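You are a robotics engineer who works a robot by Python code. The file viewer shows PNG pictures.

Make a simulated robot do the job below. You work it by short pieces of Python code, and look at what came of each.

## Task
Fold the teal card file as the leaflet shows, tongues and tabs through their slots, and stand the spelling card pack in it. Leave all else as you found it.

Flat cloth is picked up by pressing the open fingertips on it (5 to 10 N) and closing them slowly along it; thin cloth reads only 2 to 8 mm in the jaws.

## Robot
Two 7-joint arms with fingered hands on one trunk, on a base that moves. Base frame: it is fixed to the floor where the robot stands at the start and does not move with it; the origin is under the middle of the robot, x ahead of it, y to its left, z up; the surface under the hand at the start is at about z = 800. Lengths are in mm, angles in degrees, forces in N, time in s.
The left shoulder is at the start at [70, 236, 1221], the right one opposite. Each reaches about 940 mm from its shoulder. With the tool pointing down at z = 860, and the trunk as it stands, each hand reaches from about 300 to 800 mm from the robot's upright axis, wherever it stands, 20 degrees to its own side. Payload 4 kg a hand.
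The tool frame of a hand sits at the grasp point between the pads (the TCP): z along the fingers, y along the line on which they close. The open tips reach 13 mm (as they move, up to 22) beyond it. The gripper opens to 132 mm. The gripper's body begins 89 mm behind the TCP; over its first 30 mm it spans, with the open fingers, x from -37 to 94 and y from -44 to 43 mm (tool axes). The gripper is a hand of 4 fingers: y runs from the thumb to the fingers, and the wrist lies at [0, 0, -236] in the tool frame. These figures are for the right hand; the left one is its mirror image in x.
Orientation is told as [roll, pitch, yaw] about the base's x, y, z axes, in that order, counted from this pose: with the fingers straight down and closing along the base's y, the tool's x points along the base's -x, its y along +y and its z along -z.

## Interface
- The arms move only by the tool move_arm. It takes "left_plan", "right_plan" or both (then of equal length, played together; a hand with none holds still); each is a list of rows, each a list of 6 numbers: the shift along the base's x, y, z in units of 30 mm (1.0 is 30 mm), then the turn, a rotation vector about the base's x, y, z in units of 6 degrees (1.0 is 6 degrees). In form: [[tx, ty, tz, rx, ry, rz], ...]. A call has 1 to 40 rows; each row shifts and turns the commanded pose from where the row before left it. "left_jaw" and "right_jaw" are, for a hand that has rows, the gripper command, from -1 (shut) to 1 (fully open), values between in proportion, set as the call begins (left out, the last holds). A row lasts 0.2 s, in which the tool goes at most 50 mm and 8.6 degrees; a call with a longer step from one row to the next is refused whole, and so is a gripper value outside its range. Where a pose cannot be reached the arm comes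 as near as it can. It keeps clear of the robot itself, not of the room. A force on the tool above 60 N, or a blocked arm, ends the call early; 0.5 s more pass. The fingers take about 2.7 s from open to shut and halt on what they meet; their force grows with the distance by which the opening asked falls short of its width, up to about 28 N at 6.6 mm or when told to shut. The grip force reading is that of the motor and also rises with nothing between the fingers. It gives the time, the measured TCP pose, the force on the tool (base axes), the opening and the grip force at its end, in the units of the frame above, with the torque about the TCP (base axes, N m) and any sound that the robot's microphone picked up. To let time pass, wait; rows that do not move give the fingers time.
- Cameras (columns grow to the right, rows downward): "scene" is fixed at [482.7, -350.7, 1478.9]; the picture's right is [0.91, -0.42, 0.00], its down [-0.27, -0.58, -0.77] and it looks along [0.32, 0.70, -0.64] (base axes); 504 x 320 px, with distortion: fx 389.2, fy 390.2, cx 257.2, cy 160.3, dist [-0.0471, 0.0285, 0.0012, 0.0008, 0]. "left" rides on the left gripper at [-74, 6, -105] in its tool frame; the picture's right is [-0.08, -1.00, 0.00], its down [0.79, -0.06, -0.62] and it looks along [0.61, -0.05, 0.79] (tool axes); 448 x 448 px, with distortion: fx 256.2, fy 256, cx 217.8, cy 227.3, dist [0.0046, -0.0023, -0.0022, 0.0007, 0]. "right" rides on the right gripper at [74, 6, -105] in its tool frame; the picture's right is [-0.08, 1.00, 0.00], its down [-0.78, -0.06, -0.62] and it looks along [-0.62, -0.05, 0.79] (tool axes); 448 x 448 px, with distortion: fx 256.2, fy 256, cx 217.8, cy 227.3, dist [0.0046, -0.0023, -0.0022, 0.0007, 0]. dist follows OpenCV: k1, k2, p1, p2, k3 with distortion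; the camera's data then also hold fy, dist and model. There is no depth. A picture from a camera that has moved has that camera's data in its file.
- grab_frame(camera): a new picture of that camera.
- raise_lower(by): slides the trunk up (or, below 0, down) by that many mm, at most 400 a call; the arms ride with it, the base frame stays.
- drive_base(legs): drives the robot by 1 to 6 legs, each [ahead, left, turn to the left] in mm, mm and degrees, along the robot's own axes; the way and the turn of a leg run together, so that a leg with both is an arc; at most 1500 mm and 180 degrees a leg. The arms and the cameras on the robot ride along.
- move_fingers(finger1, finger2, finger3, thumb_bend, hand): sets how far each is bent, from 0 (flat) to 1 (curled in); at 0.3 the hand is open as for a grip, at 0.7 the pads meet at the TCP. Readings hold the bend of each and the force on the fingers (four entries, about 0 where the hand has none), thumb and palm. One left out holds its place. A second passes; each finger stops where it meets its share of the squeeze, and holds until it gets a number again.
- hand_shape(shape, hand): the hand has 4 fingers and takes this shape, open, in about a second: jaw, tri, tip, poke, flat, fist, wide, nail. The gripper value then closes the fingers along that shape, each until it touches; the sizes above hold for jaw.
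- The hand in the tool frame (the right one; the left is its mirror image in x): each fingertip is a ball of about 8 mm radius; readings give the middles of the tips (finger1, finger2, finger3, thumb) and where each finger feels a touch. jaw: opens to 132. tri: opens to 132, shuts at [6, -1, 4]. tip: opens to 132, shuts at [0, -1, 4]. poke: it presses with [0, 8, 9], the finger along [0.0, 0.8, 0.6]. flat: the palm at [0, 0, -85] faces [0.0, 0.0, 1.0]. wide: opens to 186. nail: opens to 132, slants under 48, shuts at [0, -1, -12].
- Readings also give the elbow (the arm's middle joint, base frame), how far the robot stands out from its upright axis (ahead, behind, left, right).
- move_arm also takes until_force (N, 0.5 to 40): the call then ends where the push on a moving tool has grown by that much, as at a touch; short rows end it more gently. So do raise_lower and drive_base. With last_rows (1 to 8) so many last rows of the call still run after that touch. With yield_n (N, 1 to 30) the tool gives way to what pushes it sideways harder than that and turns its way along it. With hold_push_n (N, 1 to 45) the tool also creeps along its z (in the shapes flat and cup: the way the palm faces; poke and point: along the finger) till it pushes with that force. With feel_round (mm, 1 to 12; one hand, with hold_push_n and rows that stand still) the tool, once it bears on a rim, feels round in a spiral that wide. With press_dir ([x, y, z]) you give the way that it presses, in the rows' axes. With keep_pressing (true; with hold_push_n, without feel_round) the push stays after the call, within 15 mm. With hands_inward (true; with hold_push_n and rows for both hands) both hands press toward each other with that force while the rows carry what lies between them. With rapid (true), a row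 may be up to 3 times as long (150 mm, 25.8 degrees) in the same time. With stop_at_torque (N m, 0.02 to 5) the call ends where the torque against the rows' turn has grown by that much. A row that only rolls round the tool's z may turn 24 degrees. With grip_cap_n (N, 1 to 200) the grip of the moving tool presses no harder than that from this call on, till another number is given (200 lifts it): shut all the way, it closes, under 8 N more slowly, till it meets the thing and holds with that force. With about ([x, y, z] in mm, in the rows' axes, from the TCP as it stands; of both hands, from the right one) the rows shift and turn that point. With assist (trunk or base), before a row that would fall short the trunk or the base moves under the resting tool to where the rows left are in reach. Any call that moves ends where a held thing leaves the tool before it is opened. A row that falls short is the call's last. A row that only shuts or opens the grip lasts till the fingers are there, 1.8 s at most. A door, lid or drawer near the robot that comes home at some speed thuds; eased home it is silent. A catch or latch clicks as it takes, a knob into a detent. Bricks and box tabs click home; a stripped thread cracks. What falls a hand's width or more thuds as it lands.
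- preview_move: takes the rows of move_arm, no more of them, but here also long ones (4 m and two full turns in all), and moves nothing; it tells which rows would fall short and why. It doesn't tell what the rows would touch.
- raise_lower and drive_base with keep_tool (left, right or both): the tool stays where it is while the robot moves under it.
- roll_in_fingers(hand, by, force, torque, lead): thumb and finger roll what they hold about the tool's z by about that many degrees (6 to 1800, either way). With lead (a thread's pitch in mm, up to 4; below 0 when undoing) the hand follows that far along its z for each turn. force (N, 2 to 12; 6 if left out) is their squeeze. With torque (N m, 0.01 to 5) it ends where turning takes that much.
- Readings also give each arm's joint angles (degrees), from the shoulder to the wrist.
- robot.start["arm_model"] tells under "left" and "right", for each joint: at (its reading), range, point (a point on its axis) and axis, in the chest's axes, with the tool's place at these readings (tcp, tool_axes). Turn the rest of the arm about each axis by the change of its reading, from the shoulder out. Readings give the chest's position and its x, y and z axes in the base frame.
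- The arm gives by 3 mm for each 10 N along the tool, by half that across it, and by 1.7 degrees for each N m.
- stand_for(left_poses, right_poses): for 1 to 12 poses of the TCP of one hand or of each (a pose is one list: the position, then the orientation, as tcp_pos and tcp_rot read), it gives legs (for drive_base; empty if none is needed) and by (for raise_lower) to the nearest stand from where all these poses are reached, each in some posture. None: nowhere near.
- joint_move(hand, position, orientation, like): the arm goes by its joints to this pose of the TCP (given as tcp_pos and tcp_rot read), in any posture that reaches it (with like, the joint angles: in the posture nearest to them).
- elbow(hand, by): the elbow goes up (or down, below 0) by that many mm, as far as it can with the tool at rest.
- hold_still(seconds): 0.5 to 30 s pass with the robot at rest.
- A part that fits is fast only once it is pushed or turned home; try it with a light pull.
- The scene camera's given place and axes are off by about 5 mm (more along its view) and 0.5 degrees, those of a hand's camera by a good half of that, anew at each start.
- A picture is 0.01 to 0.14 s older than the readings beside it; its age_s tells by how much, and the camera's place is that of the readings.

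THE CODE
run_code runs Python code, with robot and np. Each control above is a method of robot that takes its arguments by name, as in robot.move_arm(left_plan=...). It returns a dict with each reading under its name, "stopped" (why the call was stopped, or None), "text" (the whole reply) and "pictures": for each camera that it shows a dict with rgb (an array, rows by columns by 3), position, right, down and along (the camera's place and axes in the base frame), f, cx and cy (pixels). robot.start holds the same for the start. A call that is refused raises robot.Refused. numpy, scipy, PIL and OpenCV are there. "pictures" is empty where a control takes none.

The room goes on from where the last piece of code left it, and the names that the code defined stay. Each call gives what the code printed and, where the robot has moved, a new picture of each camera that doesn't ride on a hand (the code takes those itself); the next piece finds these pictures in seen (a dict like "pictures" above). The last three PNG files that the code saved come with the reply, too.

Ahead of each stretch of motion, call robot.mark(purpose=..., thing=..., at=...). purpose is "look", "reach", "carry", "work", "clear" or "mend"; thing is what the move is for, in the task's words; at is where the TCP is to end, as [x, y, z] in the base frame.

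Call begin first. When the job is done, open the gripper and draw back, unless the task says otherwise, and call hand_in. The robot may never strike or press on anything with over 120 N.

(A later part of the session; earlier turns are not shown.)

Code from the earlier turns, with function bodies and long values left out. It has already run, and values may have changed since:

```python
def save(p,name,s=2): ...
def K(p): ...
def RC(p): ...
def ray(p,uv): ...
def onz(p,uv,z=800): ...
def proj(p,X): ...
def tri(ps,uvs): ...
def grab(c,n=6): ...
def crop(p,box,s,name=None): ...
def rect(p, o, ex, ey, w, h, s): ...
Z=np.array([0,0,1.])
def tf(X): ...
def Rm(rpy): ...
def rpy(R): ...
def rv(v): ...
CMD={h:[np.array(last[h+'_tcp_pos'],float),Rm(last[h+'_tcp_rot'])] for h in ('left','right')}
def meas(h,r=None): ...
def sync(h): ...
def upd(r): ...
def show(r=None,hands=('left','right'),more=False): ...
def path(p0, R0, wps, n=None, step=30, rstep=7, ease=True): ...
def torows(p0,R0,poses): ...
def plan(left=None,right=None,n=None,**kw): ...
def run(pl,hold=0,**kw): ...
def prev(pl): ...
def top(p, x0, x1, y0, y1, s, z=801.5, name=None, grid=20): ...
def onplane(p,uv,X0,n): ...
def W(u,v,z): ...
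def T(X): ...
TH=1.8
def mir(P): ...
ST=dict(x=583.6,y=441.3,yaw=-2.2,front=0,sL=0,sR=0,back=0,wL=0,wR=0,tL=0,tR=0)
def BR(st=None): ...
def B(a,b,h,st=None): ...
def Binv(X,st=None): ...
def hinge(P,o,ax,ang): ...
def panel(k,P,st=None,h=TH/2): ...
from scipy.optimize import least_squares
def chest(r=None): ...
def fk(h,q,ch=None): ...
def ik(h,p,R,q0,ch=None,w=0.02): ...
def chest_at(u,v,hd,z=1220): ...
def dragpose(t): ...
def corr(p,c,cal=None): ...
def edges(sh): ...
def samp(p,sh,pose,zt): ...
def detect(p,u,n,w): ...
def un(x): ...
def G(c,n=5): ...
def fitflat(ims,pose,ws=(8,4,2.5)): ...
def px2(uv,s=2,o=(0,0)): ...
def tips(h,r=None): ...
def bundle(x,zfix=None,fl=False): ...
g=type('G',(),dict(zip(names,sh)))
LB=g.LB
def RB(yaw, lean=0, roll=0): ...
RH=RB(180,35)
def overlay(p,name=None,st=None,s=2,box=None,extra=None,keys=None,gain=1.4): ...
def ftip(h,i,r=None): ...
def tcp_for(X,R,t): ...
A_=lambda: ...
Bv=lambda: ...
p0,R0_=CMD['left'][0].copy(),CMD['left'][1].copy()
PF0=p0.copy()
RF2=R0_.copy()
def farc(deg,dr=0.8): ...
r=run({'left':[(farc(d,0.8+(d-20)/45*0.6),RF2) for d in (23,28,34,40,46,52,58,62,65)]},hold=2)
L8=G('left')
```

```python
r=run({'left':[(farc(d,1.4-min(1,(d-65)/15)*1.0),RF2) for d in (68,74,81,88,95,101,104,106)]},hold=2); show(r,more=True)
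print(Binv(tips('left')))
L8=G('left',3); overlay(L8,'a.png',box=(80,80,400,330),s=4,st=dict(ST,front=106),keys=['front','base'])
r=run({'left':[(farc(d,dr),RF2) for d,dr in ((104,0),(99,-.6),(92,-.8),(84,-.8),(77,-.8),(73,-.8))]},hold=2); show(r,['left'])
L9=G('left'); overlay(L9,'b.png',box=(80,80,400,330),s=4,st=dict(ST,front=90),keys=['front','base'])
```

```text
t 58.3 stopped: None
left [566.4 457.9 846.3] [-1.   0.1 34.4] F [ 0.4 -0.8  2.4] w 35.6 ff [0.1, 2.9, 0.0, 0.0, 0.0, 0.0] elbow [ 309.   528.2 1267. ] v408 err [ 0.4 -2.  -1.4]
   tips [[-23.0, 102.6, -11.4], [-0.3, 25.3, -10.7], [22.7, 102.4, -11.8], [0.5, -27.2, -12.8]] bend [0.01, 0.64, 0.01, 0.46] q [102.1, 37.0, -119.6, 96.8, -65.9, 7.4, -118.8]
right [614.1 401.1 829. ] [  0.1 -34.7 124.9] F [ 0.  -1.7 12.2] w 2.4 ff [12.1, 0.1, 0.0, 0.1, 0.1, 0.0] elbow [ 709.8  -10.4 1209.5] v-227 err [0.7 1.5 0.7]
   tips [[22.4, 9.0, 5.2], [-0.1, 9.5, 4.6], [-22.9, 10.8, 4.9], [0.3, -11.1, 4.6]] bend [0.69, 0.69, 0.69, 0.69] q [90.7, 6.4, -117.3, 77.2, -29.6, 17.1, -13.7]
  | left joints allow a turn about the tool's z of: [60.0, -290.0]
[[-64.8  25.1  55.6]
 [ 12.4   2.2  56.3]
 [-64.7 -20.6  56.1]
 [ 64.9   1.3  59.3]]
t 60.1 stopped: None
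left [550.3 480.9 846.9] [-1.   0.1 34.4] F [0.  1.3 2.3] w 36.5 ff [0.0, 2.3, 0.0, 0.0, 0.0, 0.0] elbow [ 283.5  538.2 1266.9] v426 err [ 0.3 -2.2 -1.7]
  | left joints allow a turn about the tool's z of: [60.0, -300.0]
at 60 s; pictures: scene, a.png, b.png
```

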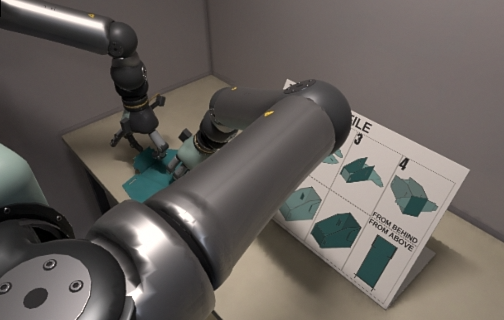

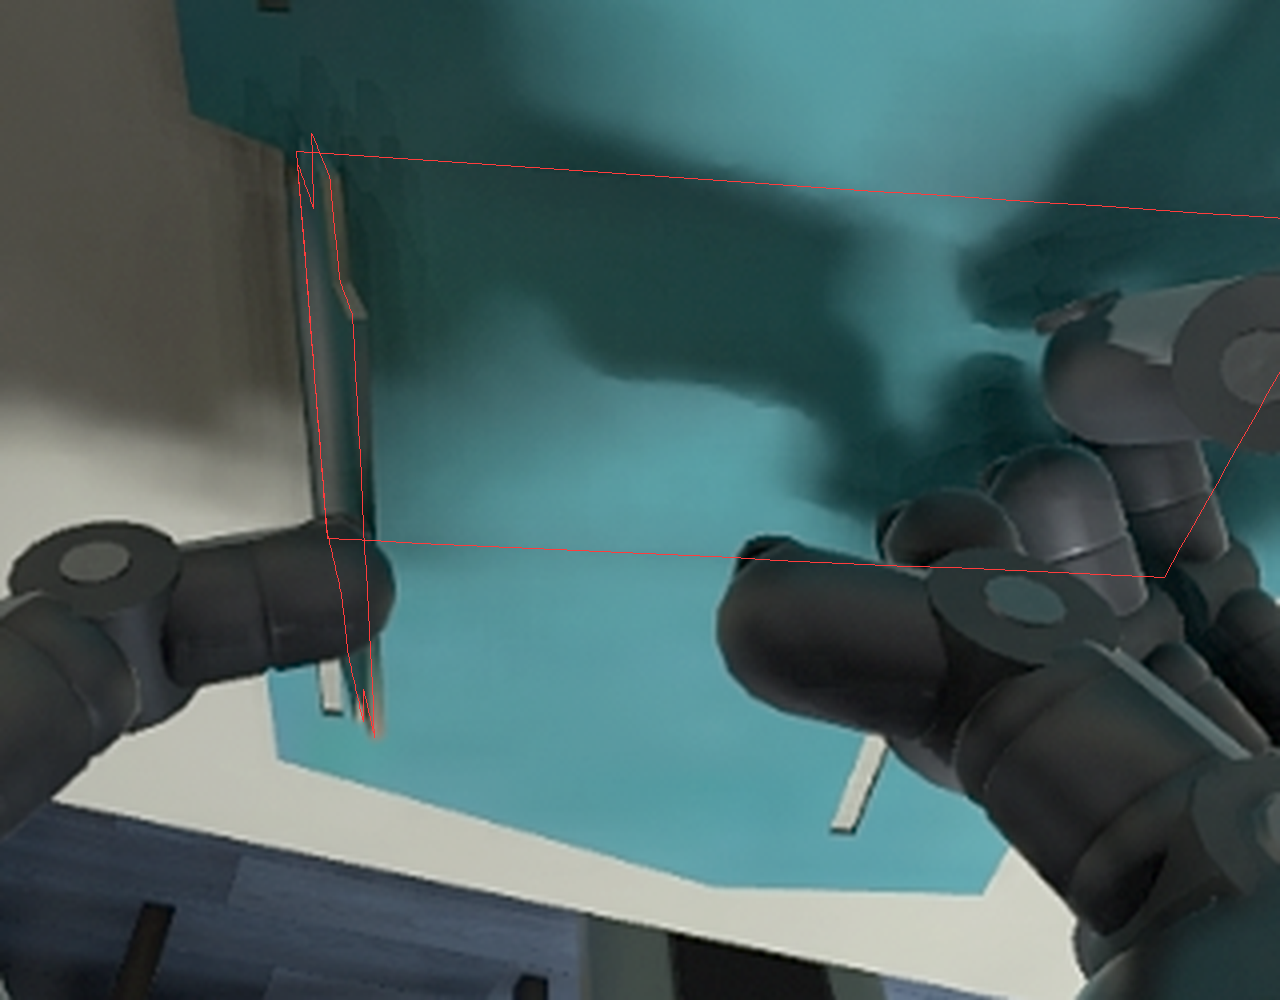

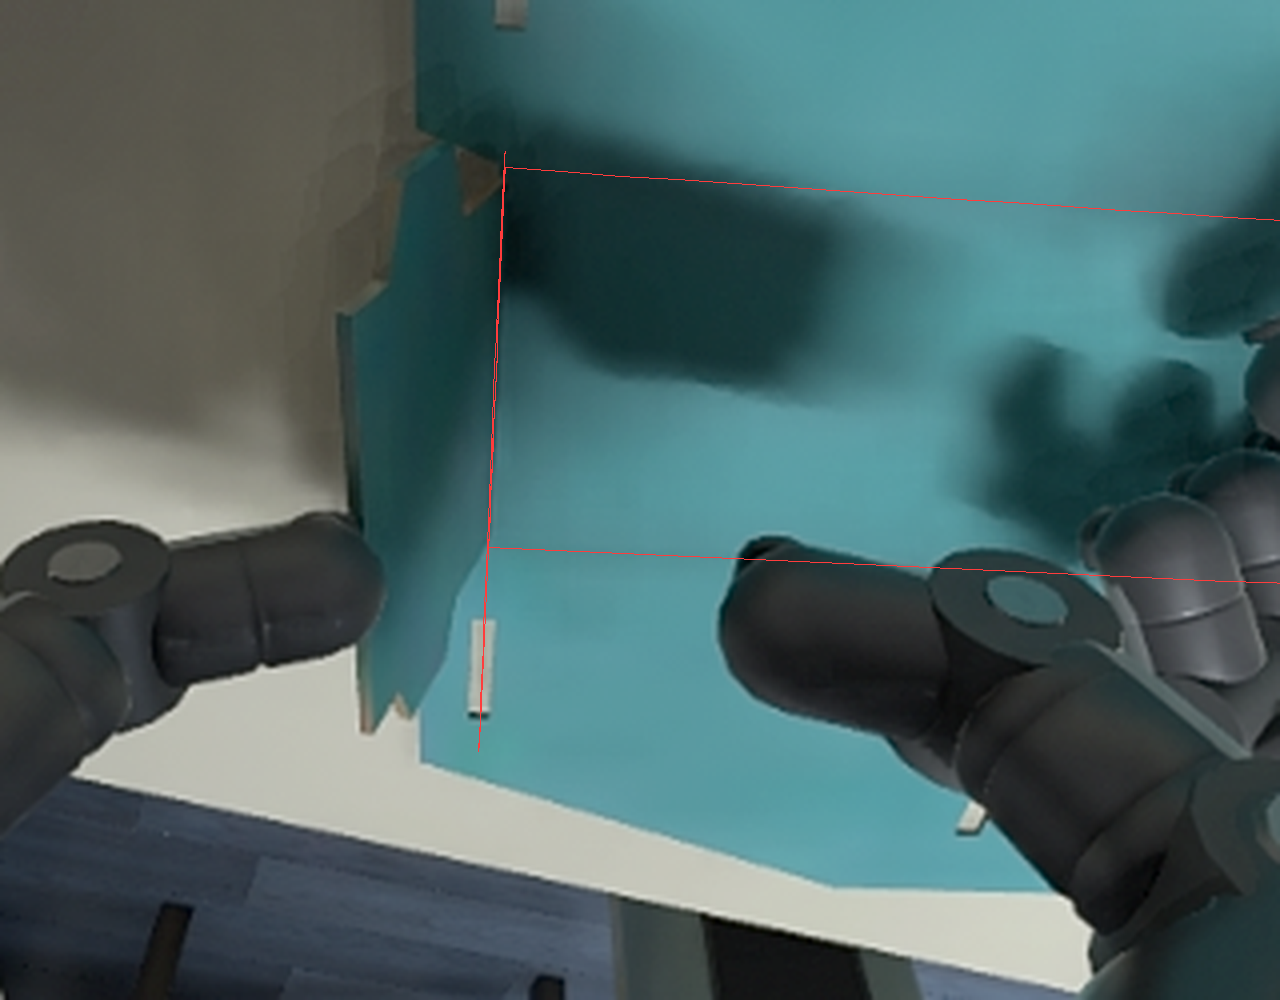

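```python
r=run({'left':[(farc(d,dr),RF2) for d,dr in ((73,-1.8),(71,-2.4),(68,-2.4))]},hold=2); show(r,['left'],more=True)
L9=G('left'); overlay(L9,'b.png',box=(80,80,400,330),s=4,st=dict(ST,front=70),keys=['front','base'])
```

```text
t 61.2 stopped: None
left [550.  486.8 845.4] [-1.1  0.1 34.4] F [-0.1 -0.1 -0.3] w 36.6 ff [0.1, 0.1, 0.0, 0.0, 0.0, 0.0] elbow [ 284.3  537.2 1269.6] v425 err [ 2.7 -0.2 -3.2]
   tips [[-23.0, 102.6, -11.4], [0.4, 25.8, -10.8], [22.7, 102.4, -11.8], [1.0, -27.5, -13.0]] bend [0.01, 0.64, 0.01, 0.46] q [102.8, 40.9, -120.8, 96.6, -65.8, 7.6, -123.0]
  | left joints allow a turn about the tool's z of: [50.0, -300.0]
at 61 s; pictures: scene, b.png
```

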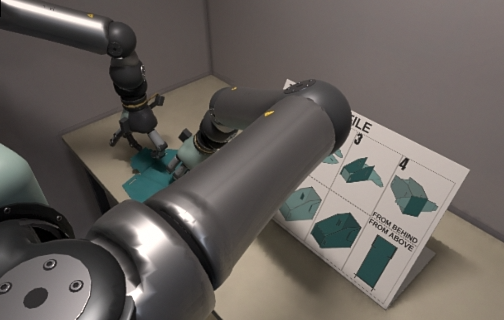

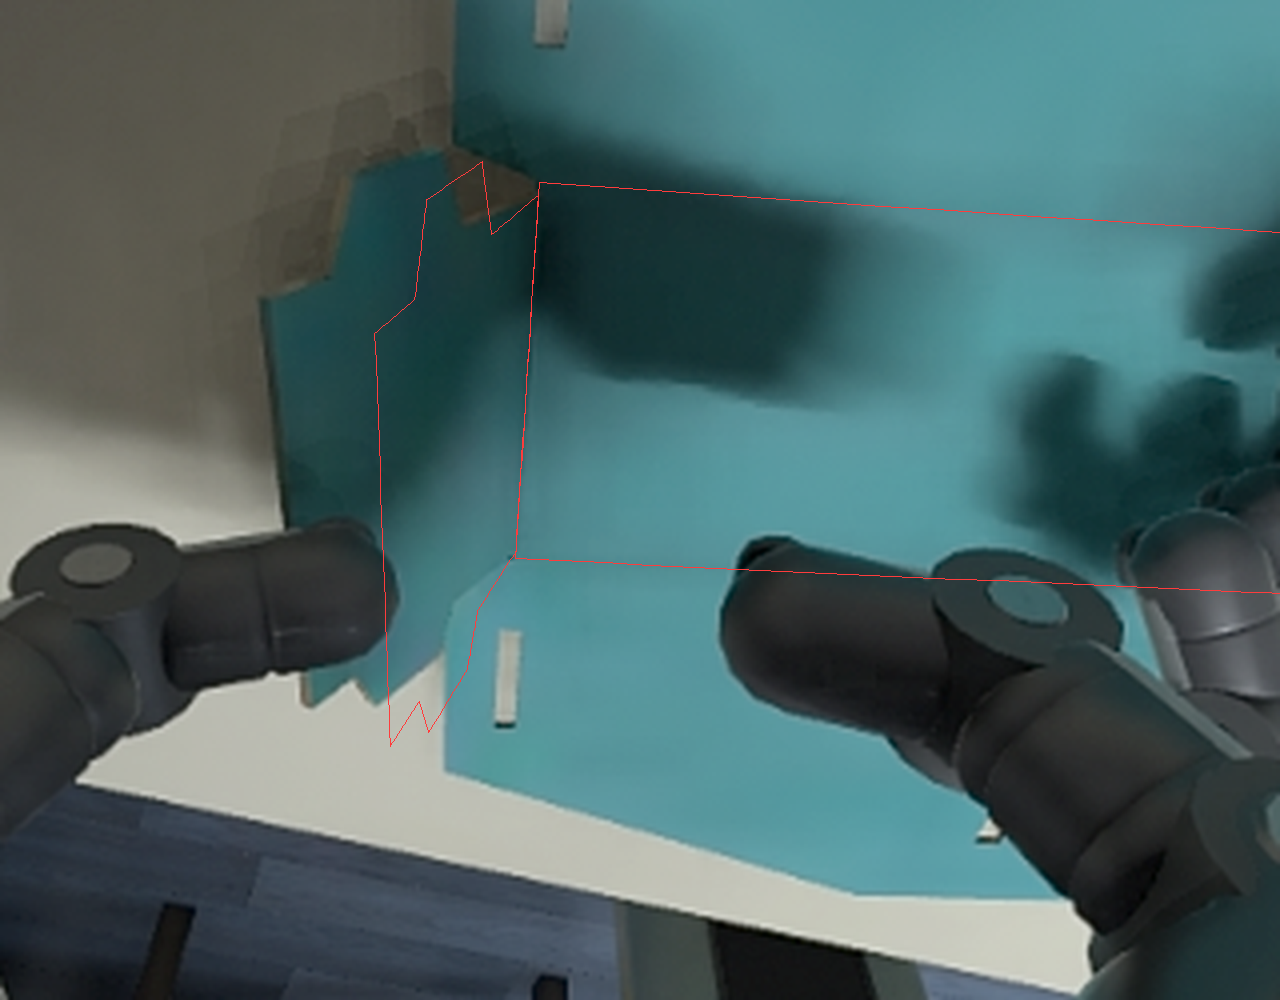

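```python
sync('left')
NM=np.array([0,-0.5,-11.8])
RS=RB(180)
def fpush(deg,r=40,off=9.3):
    t=np.radians(deg); return tcp_for(B(-r*np.cos(t)-off*np.sin(t),0,r*np.sin(t)-off*np.cos(t)+.9),RS,NM)
robot.mark(purpose='reach',thing='teal card file: front flap',at=[round(x) for x in fpush(50)])
pl=plan(left=[(tcp_for(B(-15,0,68),RS,NM),RB(110)),(tcp_for(B(-44,0,60),RS,NM),RB(168)),(tcp_for(B(-46,0,38),RS,NM),RS),(tcp_for(B(-40,0,28),RS,NM),RS)],step=12,rstep=8)
print(len(pl['left']))
r=run(pl); show(r,more=True); print(Binv(tips('left')))
L10=G('left'); overlay(L10,'a.png',st=dict(ST,front=54)); R10=G('right'); overlay(R10,'b.png',st=dict(ST,front=54))
```

```text
15
t 64.6 stopped: None
left [517.9 521.4 817.2] [  0.1  -0.1 124.5] F [0.6 0.6 0.5] w 36.6 ff [0.0, 0.0, 0.0, 0.0, 0.0, 0.0] elbow [ 253.6  550.  1229.3] v446 err [-2.4  0.6  0.7]
   tips [[-23.0, 102.6, -11.4], [0.4, 25.8, -10.8], [22.7, 102.4, -11.8], [1.0, -27.5, -13.0]] bend [0.01, 0.64, 0.01, 0.46] q [95.2, 47.1, -113.9, 94.4, -69.7, 1.9, -40.5]
right [614.1 401.3 828.9] [  0.2 -34.7 124.9] F [ 0.2 -2.2 13.1] w 2.4 ff [13.0, 0.0, 0.0, 0.0, 0.1, 0.0] elbow [ 710.    -9.1 1209.7] v-226 err [0.7 1.7 0.6]
   tips [[22.4, 9.0, 5.2], [-0.1, 9.5, 4.6], [-22.9, 10.8, 4.9], [0.3, -11.1, 4.6]] bend [0.69, 0.69, 0.69, 0.69] q [91.0, 6.5, -117.2, 77.4, -29.8, 17.1, -13.5]
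  | left joints allow a turn about the tool's z of: [140.0, -210.0]
[[ -64.9 -104.7   28.5]
 [ -41.5  -27.9   27.7]
 [ -19.2 -104.5   28.8]
 [ -40.8   25.4   29.9]]
at 65 s; pictures: scene, a.png, b.png
```

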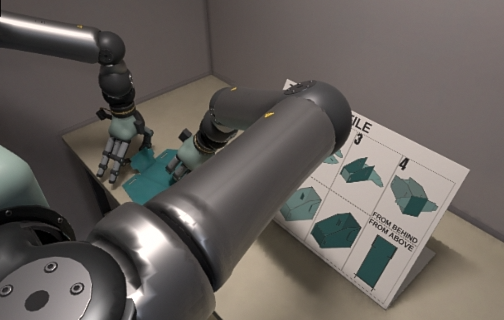

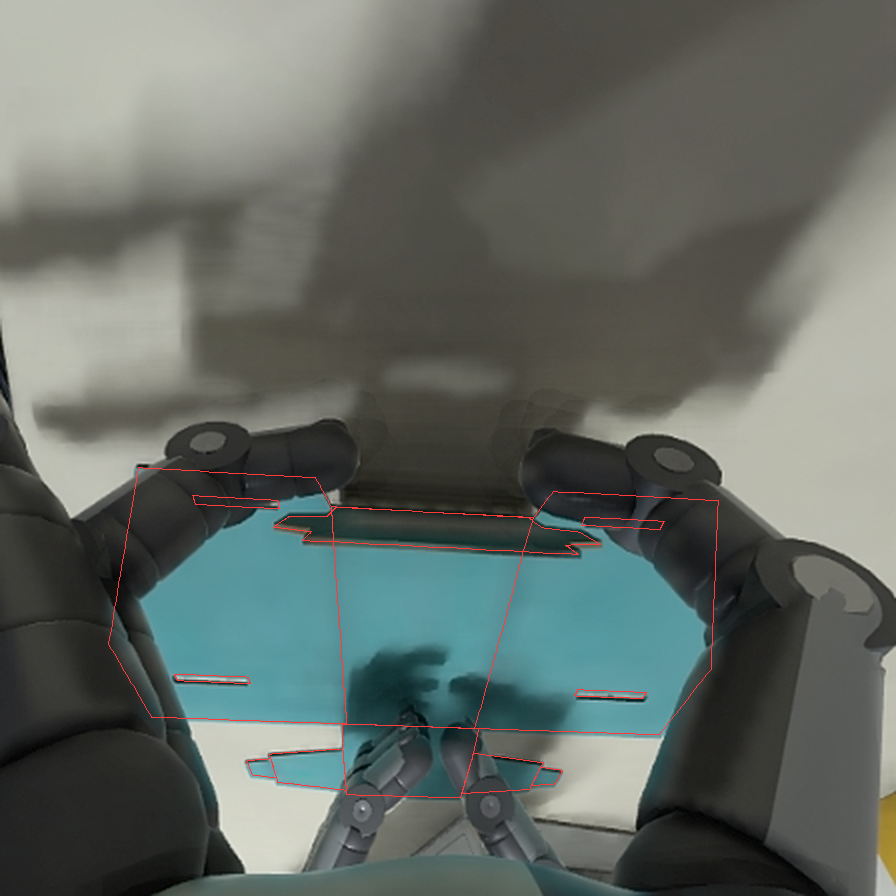

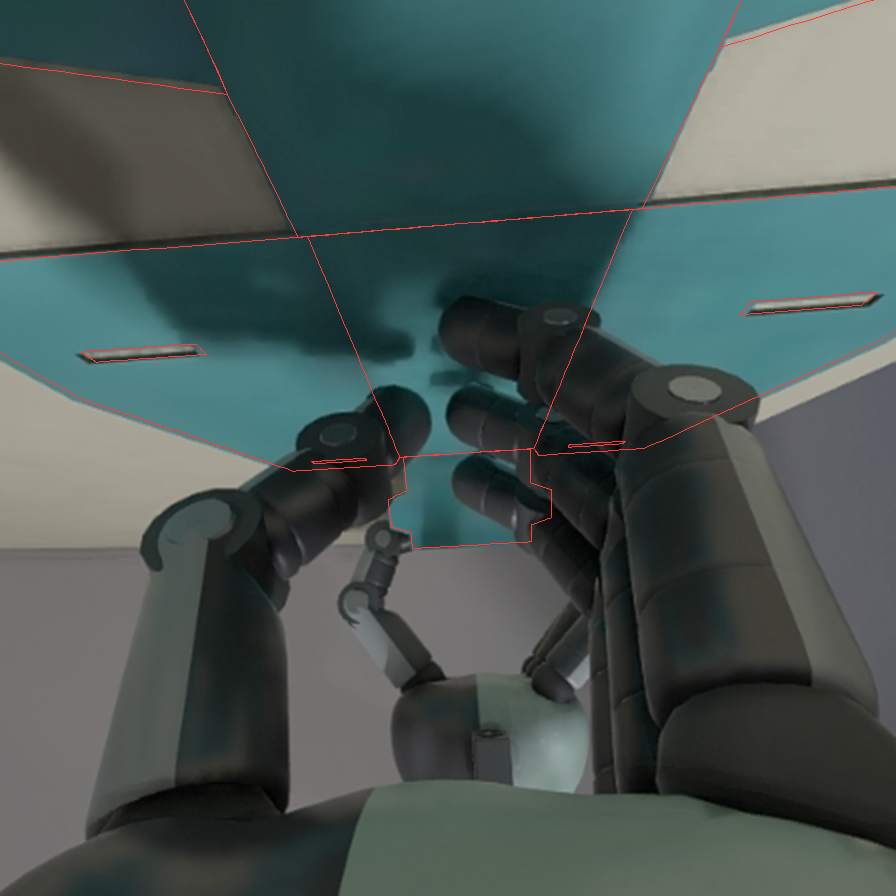

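```python
sync('left')
robot.mark(purpose='work',thing='teal card file: crease the front flap',at=[round(x) for x in fpush(140)])
r=run({'left':[(fpush(d,39),RS) for d in np.linspace(48,141,17)]},until_force=6); show(r,more=True); print(Binv(tips('left')))
L11=G('left',3); overlay(L11,'a.png',box=(90,130,350,350),s=4,st=dict(ST,front=141),keys=['front','base'])
if not r['stopped']:
    r=run({'left':[(fpush(d,39+k),RS) for d,k in zip((137,128,116,104,92,80,70,65),(0,0,1,2,3,4,5,5))]},hold=2); show(r,['left'])
    L12=G('left'); overlay(L12,'b.png',box=(90,130,350,350),s=4,st=dict(ST,front=85),keys=['front','base'])
```

```text
t 68.8 stopped: None
left [558.1 466.2 820.6] [  0.1  -0.1 124.4] F [ 0.  -0.1  0.1] w 35.6 ff [0.0, 0.7, 0.0, 0.0, 0.1, 0.0] elbow [ 299.1  536.1 1225.5] v419 err [ 1.2 -1.5 -0.6]
   tips [[-23.0, 102.6, -11.4], [0.4, 25.8, -10.8], [22.7, 102.4, -11.8], [1.0, -27.5, -13.0]] bend [0.01, 0.64, 0.01, 0.46] q [93.8, 39.5, -110.9, 94.8, -71.3, 1.4, -32.6]
right [614.  401.3 829. ] [  0.2 -34.7 124.9] F [-0.2 -1.2 13.2] w 2.4 ff [12.7, 0.1, 0.0, 0.0, 0.0, 0.1] elbow [ 710.    -9.1 1209.7] v-226 err [0.6 1.7 0.7]
   tips [[22.4, 9.0, 5.2], [-0.1, 9.5, 4.6], [-22.9, 10.8, 4.9], [0.3, -11.1, 4.6]] bend [0.69, 0.69, 0.69, 0.69] q [91.0, 6.5, -117.2, 77.4, -29.8, 17.1, -13.5]
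  | left joints allow a turn about the tool's z of: [150.0, -210.0]
[[   3.2 -102.8   31.9]
 [  26.7  -26.1   31.1]
 [  48.9 -102.7   32.2]
 [  27.5   27.2   33.3]]
t 70.9 stopped: None
left [528.5 509.  825.7] [  0.1  -0.1 124.5] F [ 0.4  0.  -0.6] w 37.0 ff [0.1, 0.1, 0.0, 0.0, 0.1, 0.1] elbow [ 265.2  546.9 1232.3] v440 err [ 0.8 -1.1  0.4]
  | left joints allow a turn about the tool's z of: [140.0, -210.0]
at 71 s; pictures: scene, a.png, b.png
```

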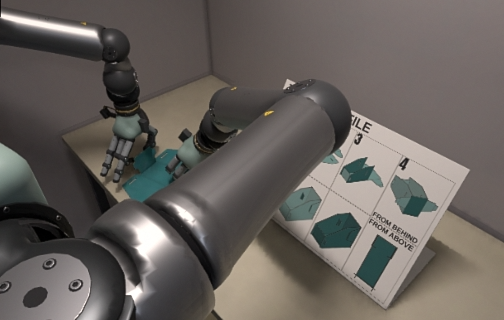

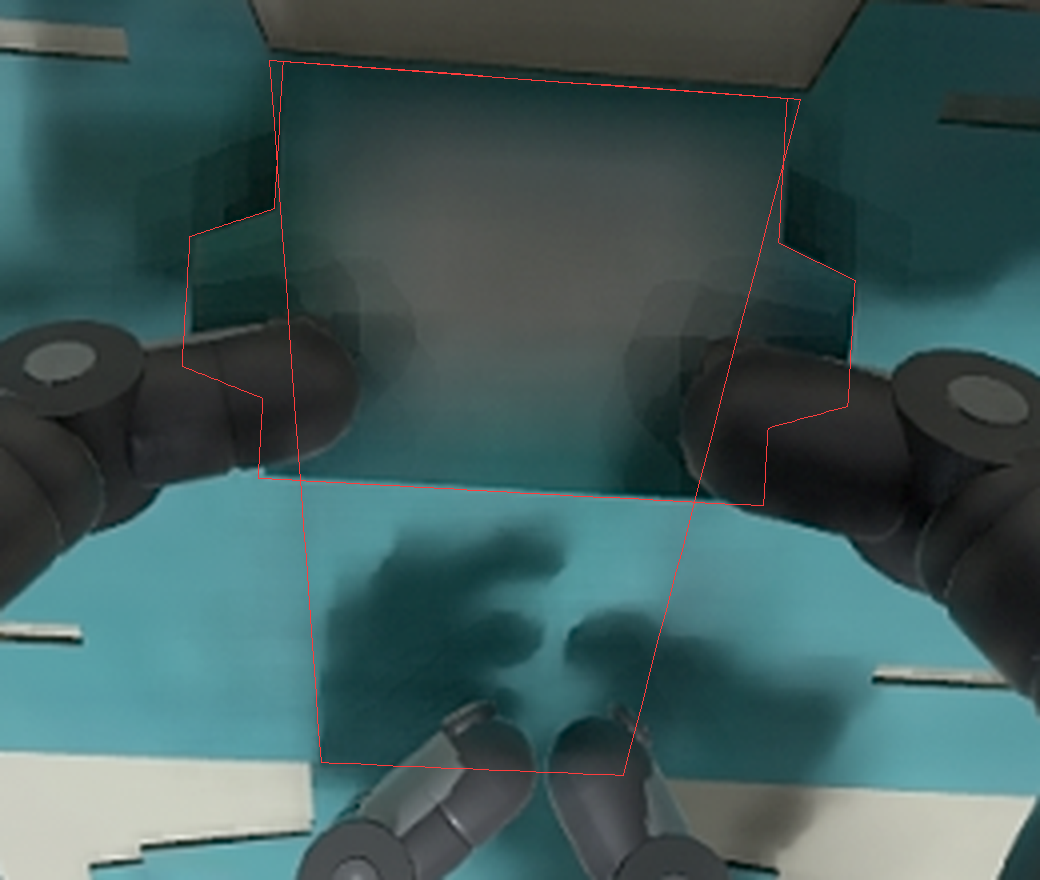

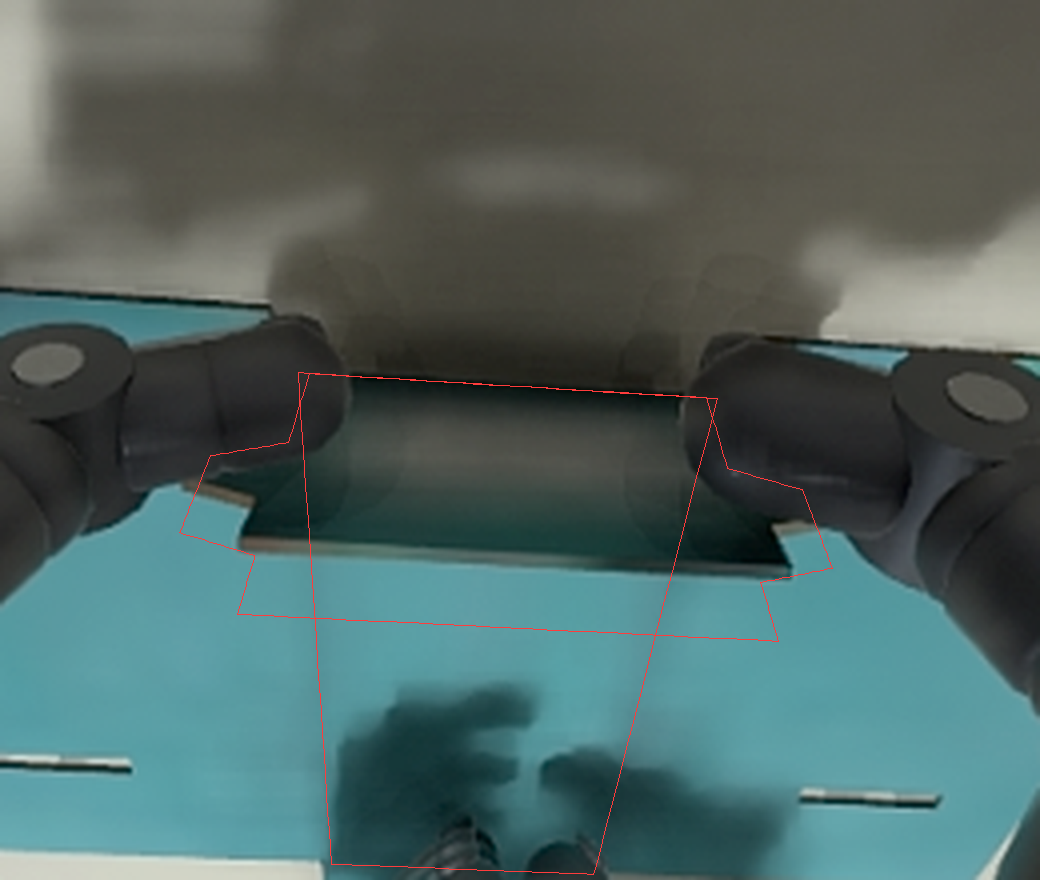

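```python
def fitang(p,key,pan,loc,uv,st=None,a0=80,h=TH/2):
    st=dict(st or ST)
    def f(x):
        s=dict(st); s[key]=x[0]; return (proj(p,panel(pan,loc,s,h))-uv).ravel()
    s=least_squares(f,[a0]); print(key,round(s.x[0],1),s.fun.round(1)); return s.x[0]
fitang(L12,'front','front',[(-g.fH,-g.fW),(-g.fH,g.fW)],px2([[240,544],[791,573]],4,(90,130)))
fitang(L9,'front','front',[(-g.fH,g.fW),(-g.fH,-g.fW)],px2([[265,299],[309,704]],4,(80,80)))
R12=G('right'); overlay(R12,'a.png',box=(160,190,320,320),s=6,st=dict(ST,front=72),keys=['front'],gain=1.8)
print(Binv(tips('left')))
```

```text
front 73.9 [-1.8  0.   1.2  0.3]
front 53.8 [-0.3  0.1 -0.3  1.1]
[[ -48.7 -103.    37. ]
 [ -25.5  -27.4   37. ]
 [  -3.  -102.8   37.3]
 [ -26.    28.2   37. ]]
at 71 s; pictures: a.png
```

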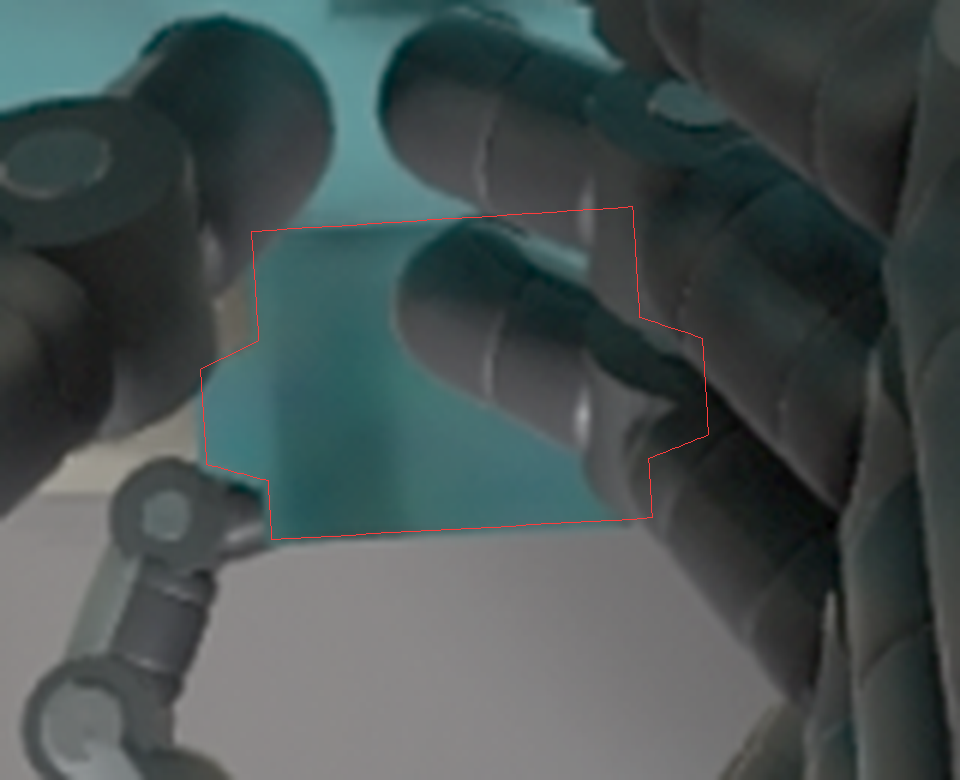

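```python
sync('left')
robot.mark(purpose='work',thing='teal card file: crease the front flap',at=[round(x) for x in fpush(178,39,10.5)])
r=run({'left':[(fpush(d,39,10),RS) for d in (69,78,90,103,116,128,138,143)]})
r=run({'left':[(fpush(d,39,10.5),RS) for d in np.linspace(147,183,13)]},until_force=4); show(r,more=True); print(Binv(tips('left')))
L13=G('left',3); overlay(L13,'a.png',box=(90,110,350,330),s=4,st=dict(ST,front=175),keys=['front','base'])
R13=G('right',3); overlay(R13,'b.png',box=(160,190,320,320),s=6,st=dict(ST,front=175),keys=['front'],gain=1.8)
```

```text
t 75.8 stopped: stopped in row 12 (left hand): the force on the tool changed by as much as was asked; the commanded pose now lies on the row's line, as far along as the tool got
left [564.  456.8 805.4] [  0.1   0.  124.4] F [-0.2 -0.7  2.9] w 36.5 ff [0.0, 2.2, 0.0, 0.1, 0.5, 0.1] elbow [ 308.8  528.6 1215. ] v409 err [0. 0. 0.]
   tips [[-23.0, 102.6, -11.4], [-0.3, 27.2, -11.2], [22.7, 102.4, -11.8], [-0.6, -27.4, -12.0]] bend [0.01, 0.63, 0.01, 0.47] q [91.3, 37.6, -110.7, 93.0, -70.0, -0.1, -32.3]
right [613.9 401.3 829. ] [  0.1 -34.7 124.9] F [ 0.6 -1.  12.8] w 2.6 ff [12.5, 0.0, 0.0, 0.0, 0.0, 0.0] elbow [ 708.9   -7.1 1208.8] v-223 err [0.5 1.7 0.7]
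   tips [[22.4, 9.0, 5.2], [-0.1, 9.5, 4.6], [-22.9, 10.8, 4.9], [0.3, -11.1, 4.6]] bend [0.69, 0.69, 0.69, 0.69] q [90.6, 6.4, -117.3, 77.1, -29.6, 17.0, -13.7]
  | left joints allow a turn about the tool's z of: [150.0, -210.0]
  | stopped in row 12 (left hand): the force on the tool changed by as much as was asked; the commanded pose now lies on the row's line, as far along as the tool got
[[  14.3 -103.3   16.7]
 [  37.1  -28.    16.3]
 [  60.  -103.2   17.1]
 [  36.9   26.6   17.1]]
at 76 s; pictures: scene, a.png, b.png
```

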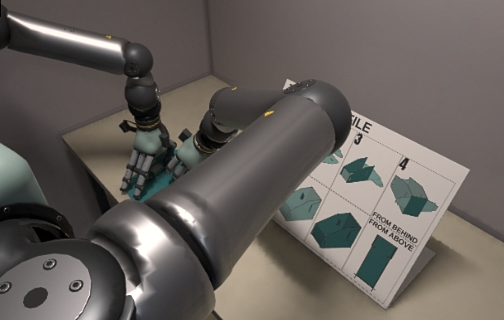

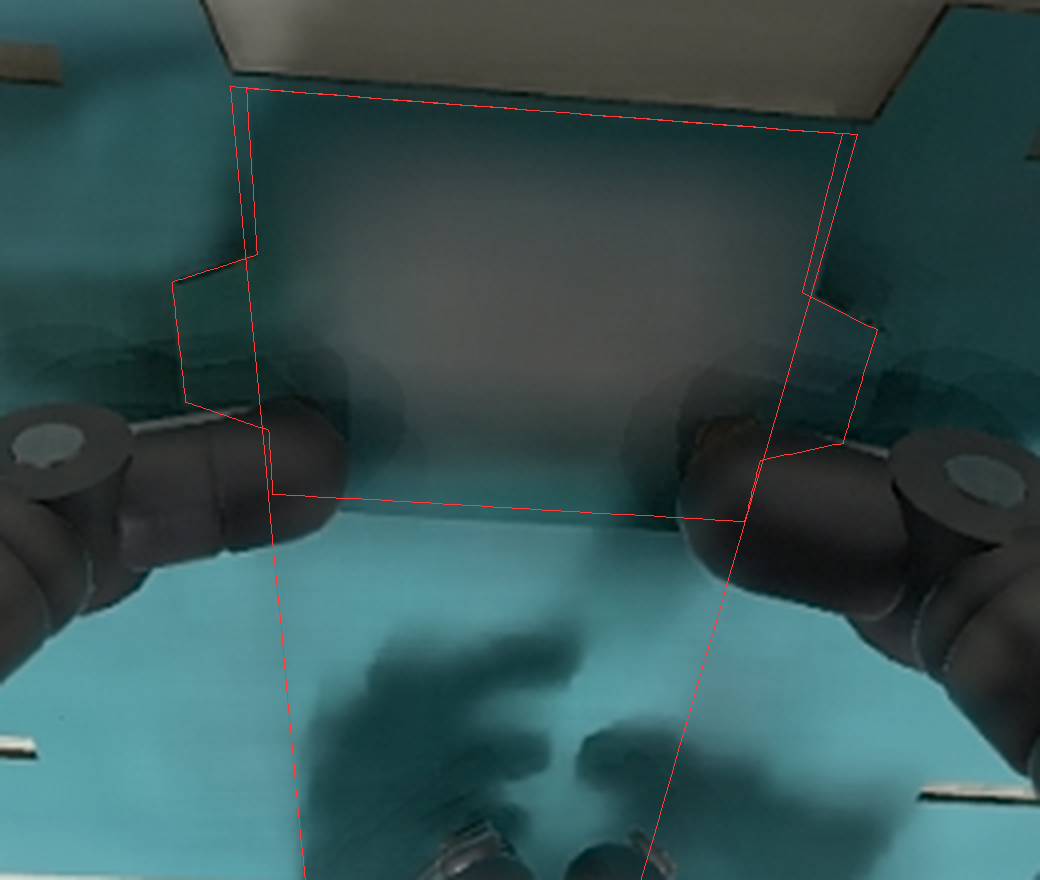

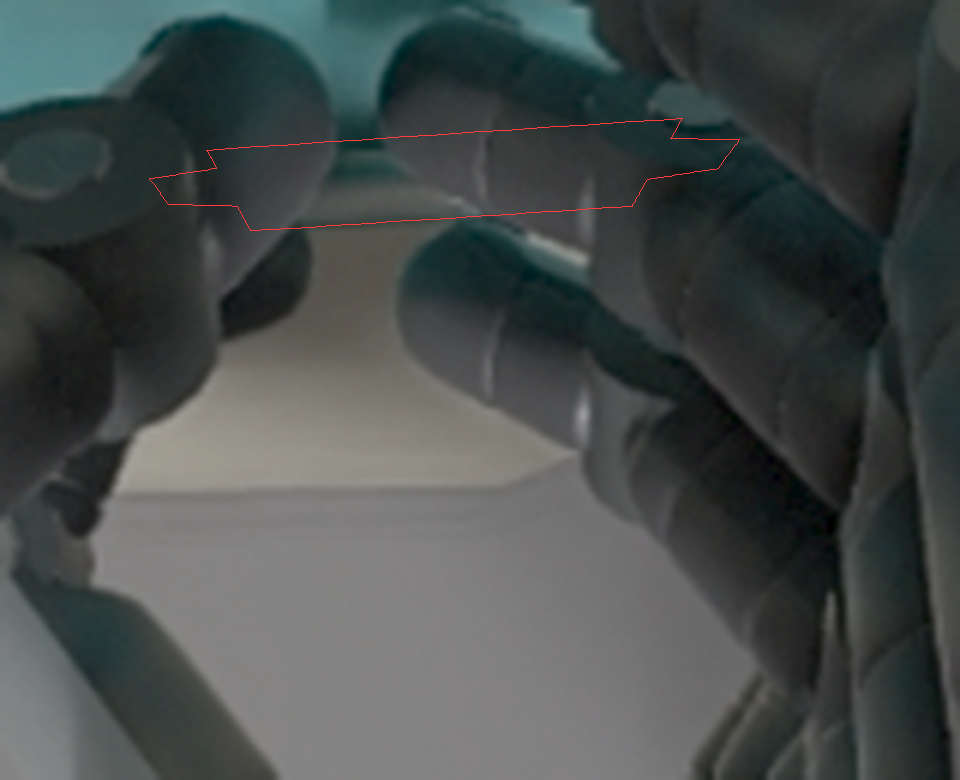

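```python
r=run({'left':[(fpush(d,39+k,10),RS) for d,k in zip((168,158,144,128,112,98,86,78,74),(0,0,0,1,2,3,4,5,5))]},hold=2); show(r,['left'])
L14=G('left'); overlay(L14,'b.png',box=(90,130,350,350),s=4,st=dict(ST,front=87),keys=['front','base']); print(Binv(tips('left')))
```

```text
t 78.1 stopped: None
left [531.6 505.6 827.6] [ -0.3   0.  125. ] F [-0.3  0.3 -0.1] w 35.3 ff [0.0, 0.0, 0.0, 0.0, 0.0, 0.0] elbow [ 263.8  547.6 1230. ] v441 err [ 0.9 -0.1 -1.3]
  | left joints allow a turn about the tool's z of: [140.0, -210.0]
[[ -43.2 -102.7   38.2]
 [ -20.9  -25.8   36.9]
 [   2.5 -102.1   38.6]
 [ -21.9   27.5   39.4]]
at 78 s; pictures: scene, b.png
```

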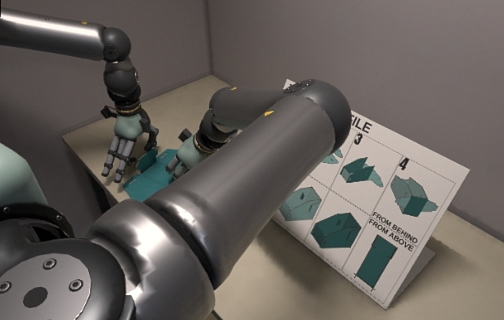

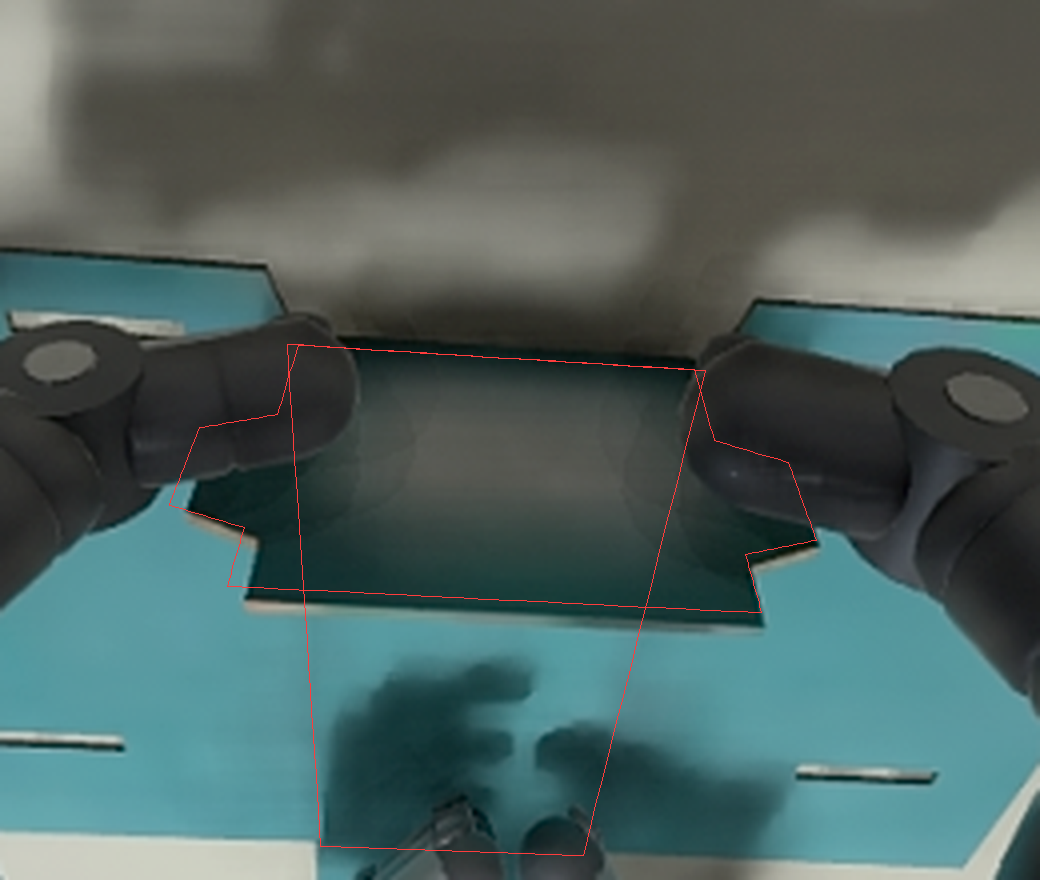

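```python
def fitst(obs,keys,st=None,pri=None,verbose=True):
    # obs: (picture,panel,(a,b,h),pixel)
    st=dict(st or ST); x0=np.array([st[k] for k in keys],float)
    def f(x):
        s=dict(st); s.update(zip(keys,x))
        return np.r_[np.concatenate([proj(p,panel(k,[l],s))[0]-uv for p,k,l,uv in obs]),(x-x0)*(pri if pri is not None else 0.01)]
    s=least_squares(f,x0); st.update(zip(keys,[float(v) for v in s.x]))
    if verbose: print({k:round(st[k],1) for k in keys},'res',s.fun[:2*len(obs)].round(1))
    return st
o=(90,130)
obs=[(L14,'front',(-g.fH,-g.fW,.9),px2([246,606],4,o)),(L14,'front',(-g.fH,g.fW,.9),px2([763,627],4,o)),
(L14,'sR',(-g.so,-g.sb1,0),px2([267,264],4,o)),(L14,'sL',(-g.so,g.sb1,0),px2([756,297],4,o)),
(L14,'sL',(LB,g.sH,1.8),px2([963,868],4,o)),(L14,'sR',(LB,-g.bw+1,1.8),px2([318,843],4,o))]
s=fitst(obs,['x','y','yaw','front']); print(ST)
fitflat([L14],[ST['x'],ST['y'],ST['yaw']],ws=(3,2))
ST['front']=s['front']
crop(L14,(120,230,320,310),7,'a.png')
```

```text
{'x': 543.5, 'y': 490.3, 'yaw': -55.6, 'front': 92.6} res [-1.1 -0.4  1.   1.  -0.5 -0.2  0.6  0.1  0.7  0.5 -0.5  0.7]
{'x': np.float64(543.403591666039), 'y': np.float64(488.115619239978), 'yaw': np.float64(-55.479405000575014), 'front': 0, 'sL': 0, 'sR': 0, 'back': 0, 'wL': 0, 'wR': 0, 'tL': 0, 'tR': 0}
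[543.5 490.6 -55.7] [np.int64(126)] 0.5228815180995015
at 78 s; pictures: a.png
```

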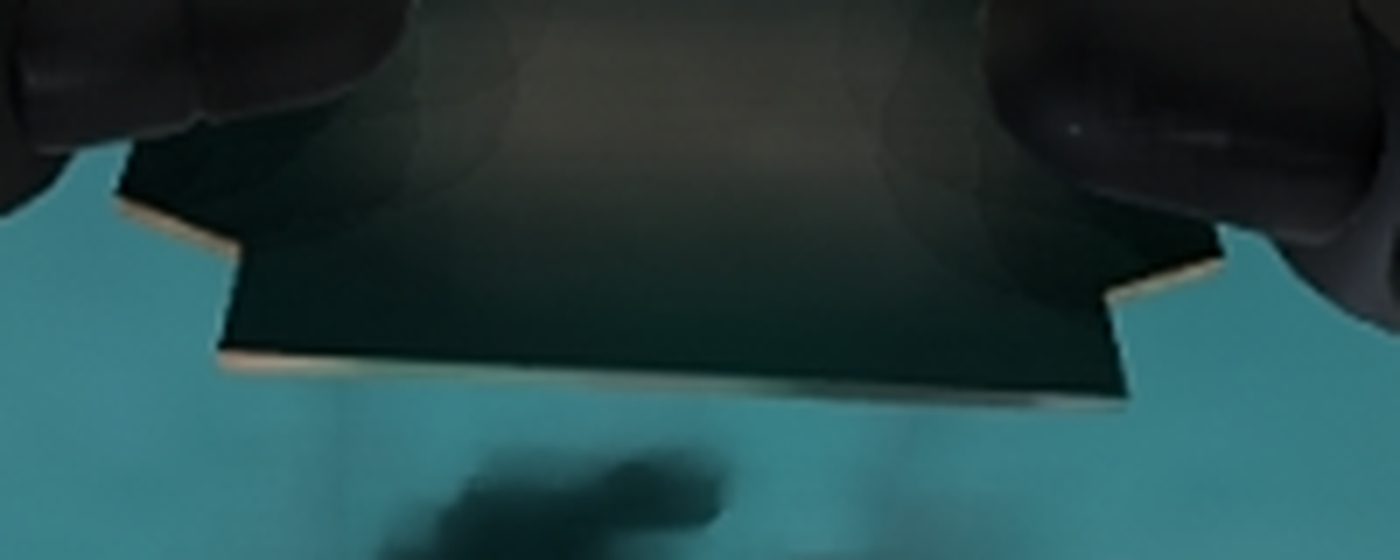

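```python
sync('left'); sync('right')
T1=np.array([22.8,9.3,4.8])
ph2=tcp_for(B(183,0,11.9),RH,T1)
pr=CMD['right'][0]
robot.mark(purpose='reach',thing='teal card file: far side wall',at=[round(x) for x in tcp_for(B(92,112,10),RS,NM)])
pl=plan(left=[(tcp_for(B(-24,2,60),RS,NM),RS),(tcp_for(B(-12,10,70),RS,NM),RS),(tcp_for(B(52,42,70),RS,NM),RS)],right=[(pr+[0,0,14],RH),(ph2+[0,0,14],RH),(ph2+[0,0,4.5],RH)],step=16)
r=run(pl); show(r)
L15=G('left'); overlay(L15,'a.png',s=3)
robot.mark(purpose='work',thing='teal card file: hold the blank down',at=[round(x) for x in ph2])
r=run({'right':[tuple(CMD['right'])]*5},hold_push_n=20,press_dir=[0,0,-1],keep_pressing=True); show(r,['right']); print(Binv(tips('right')))
R15=G('right'); overlay(R15,'b.png')
```

```text
t 80.3 stopped: None
left [607.8 467.6 859.6] [ -0.1   0.  124.3] F [ 1.2  1.1 -0.8] w 35.3 ff [0.0, 0.0, 0.0, 0.0, 0.0, 0.0] elbow [ 334.5  513.4 1250.1] v387 err [ 0.7 -1.2  1.1]
right [645.1 353.4 829.2] [ -0.4 -35.4 124.8] F [-0.3 -0.4  3.5] w 3.3 ff [4.2, 0.1, 0.0, 0.0, 0.1, 0.0] elbow [ 734.7  -56.5 1218.3] v-278 err [-0.6 -2.3 -4.5]
  | left joints allow a turn about the tool's z of: [150.0, -210.0]
  | right joints allow a turn about the tool's z of: [220.0, -170.0]
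t 81.4 stopped: None
right [642.6 353.2 828.7] [  0.  -35.3 124.7] F [-4.5 -4.1 21.2] w 3.4 ff [20.8, 0.0, 0.0, 0.0, 0.1, 0.1] elbow [ 732.3  -55.8 1214.2] v-277 err [0. 0. 0.]
  | right joints allow a turn about the tool's z of: [220.0, -170.0]
[[183.8  -3.   12. ]
 [164.7  -4.2  24.7]
 [145.9  -5.6  37.6]
 [164.9  16.4  24.5]]
at 81 s; pictures: scene, a.png, b.png
```

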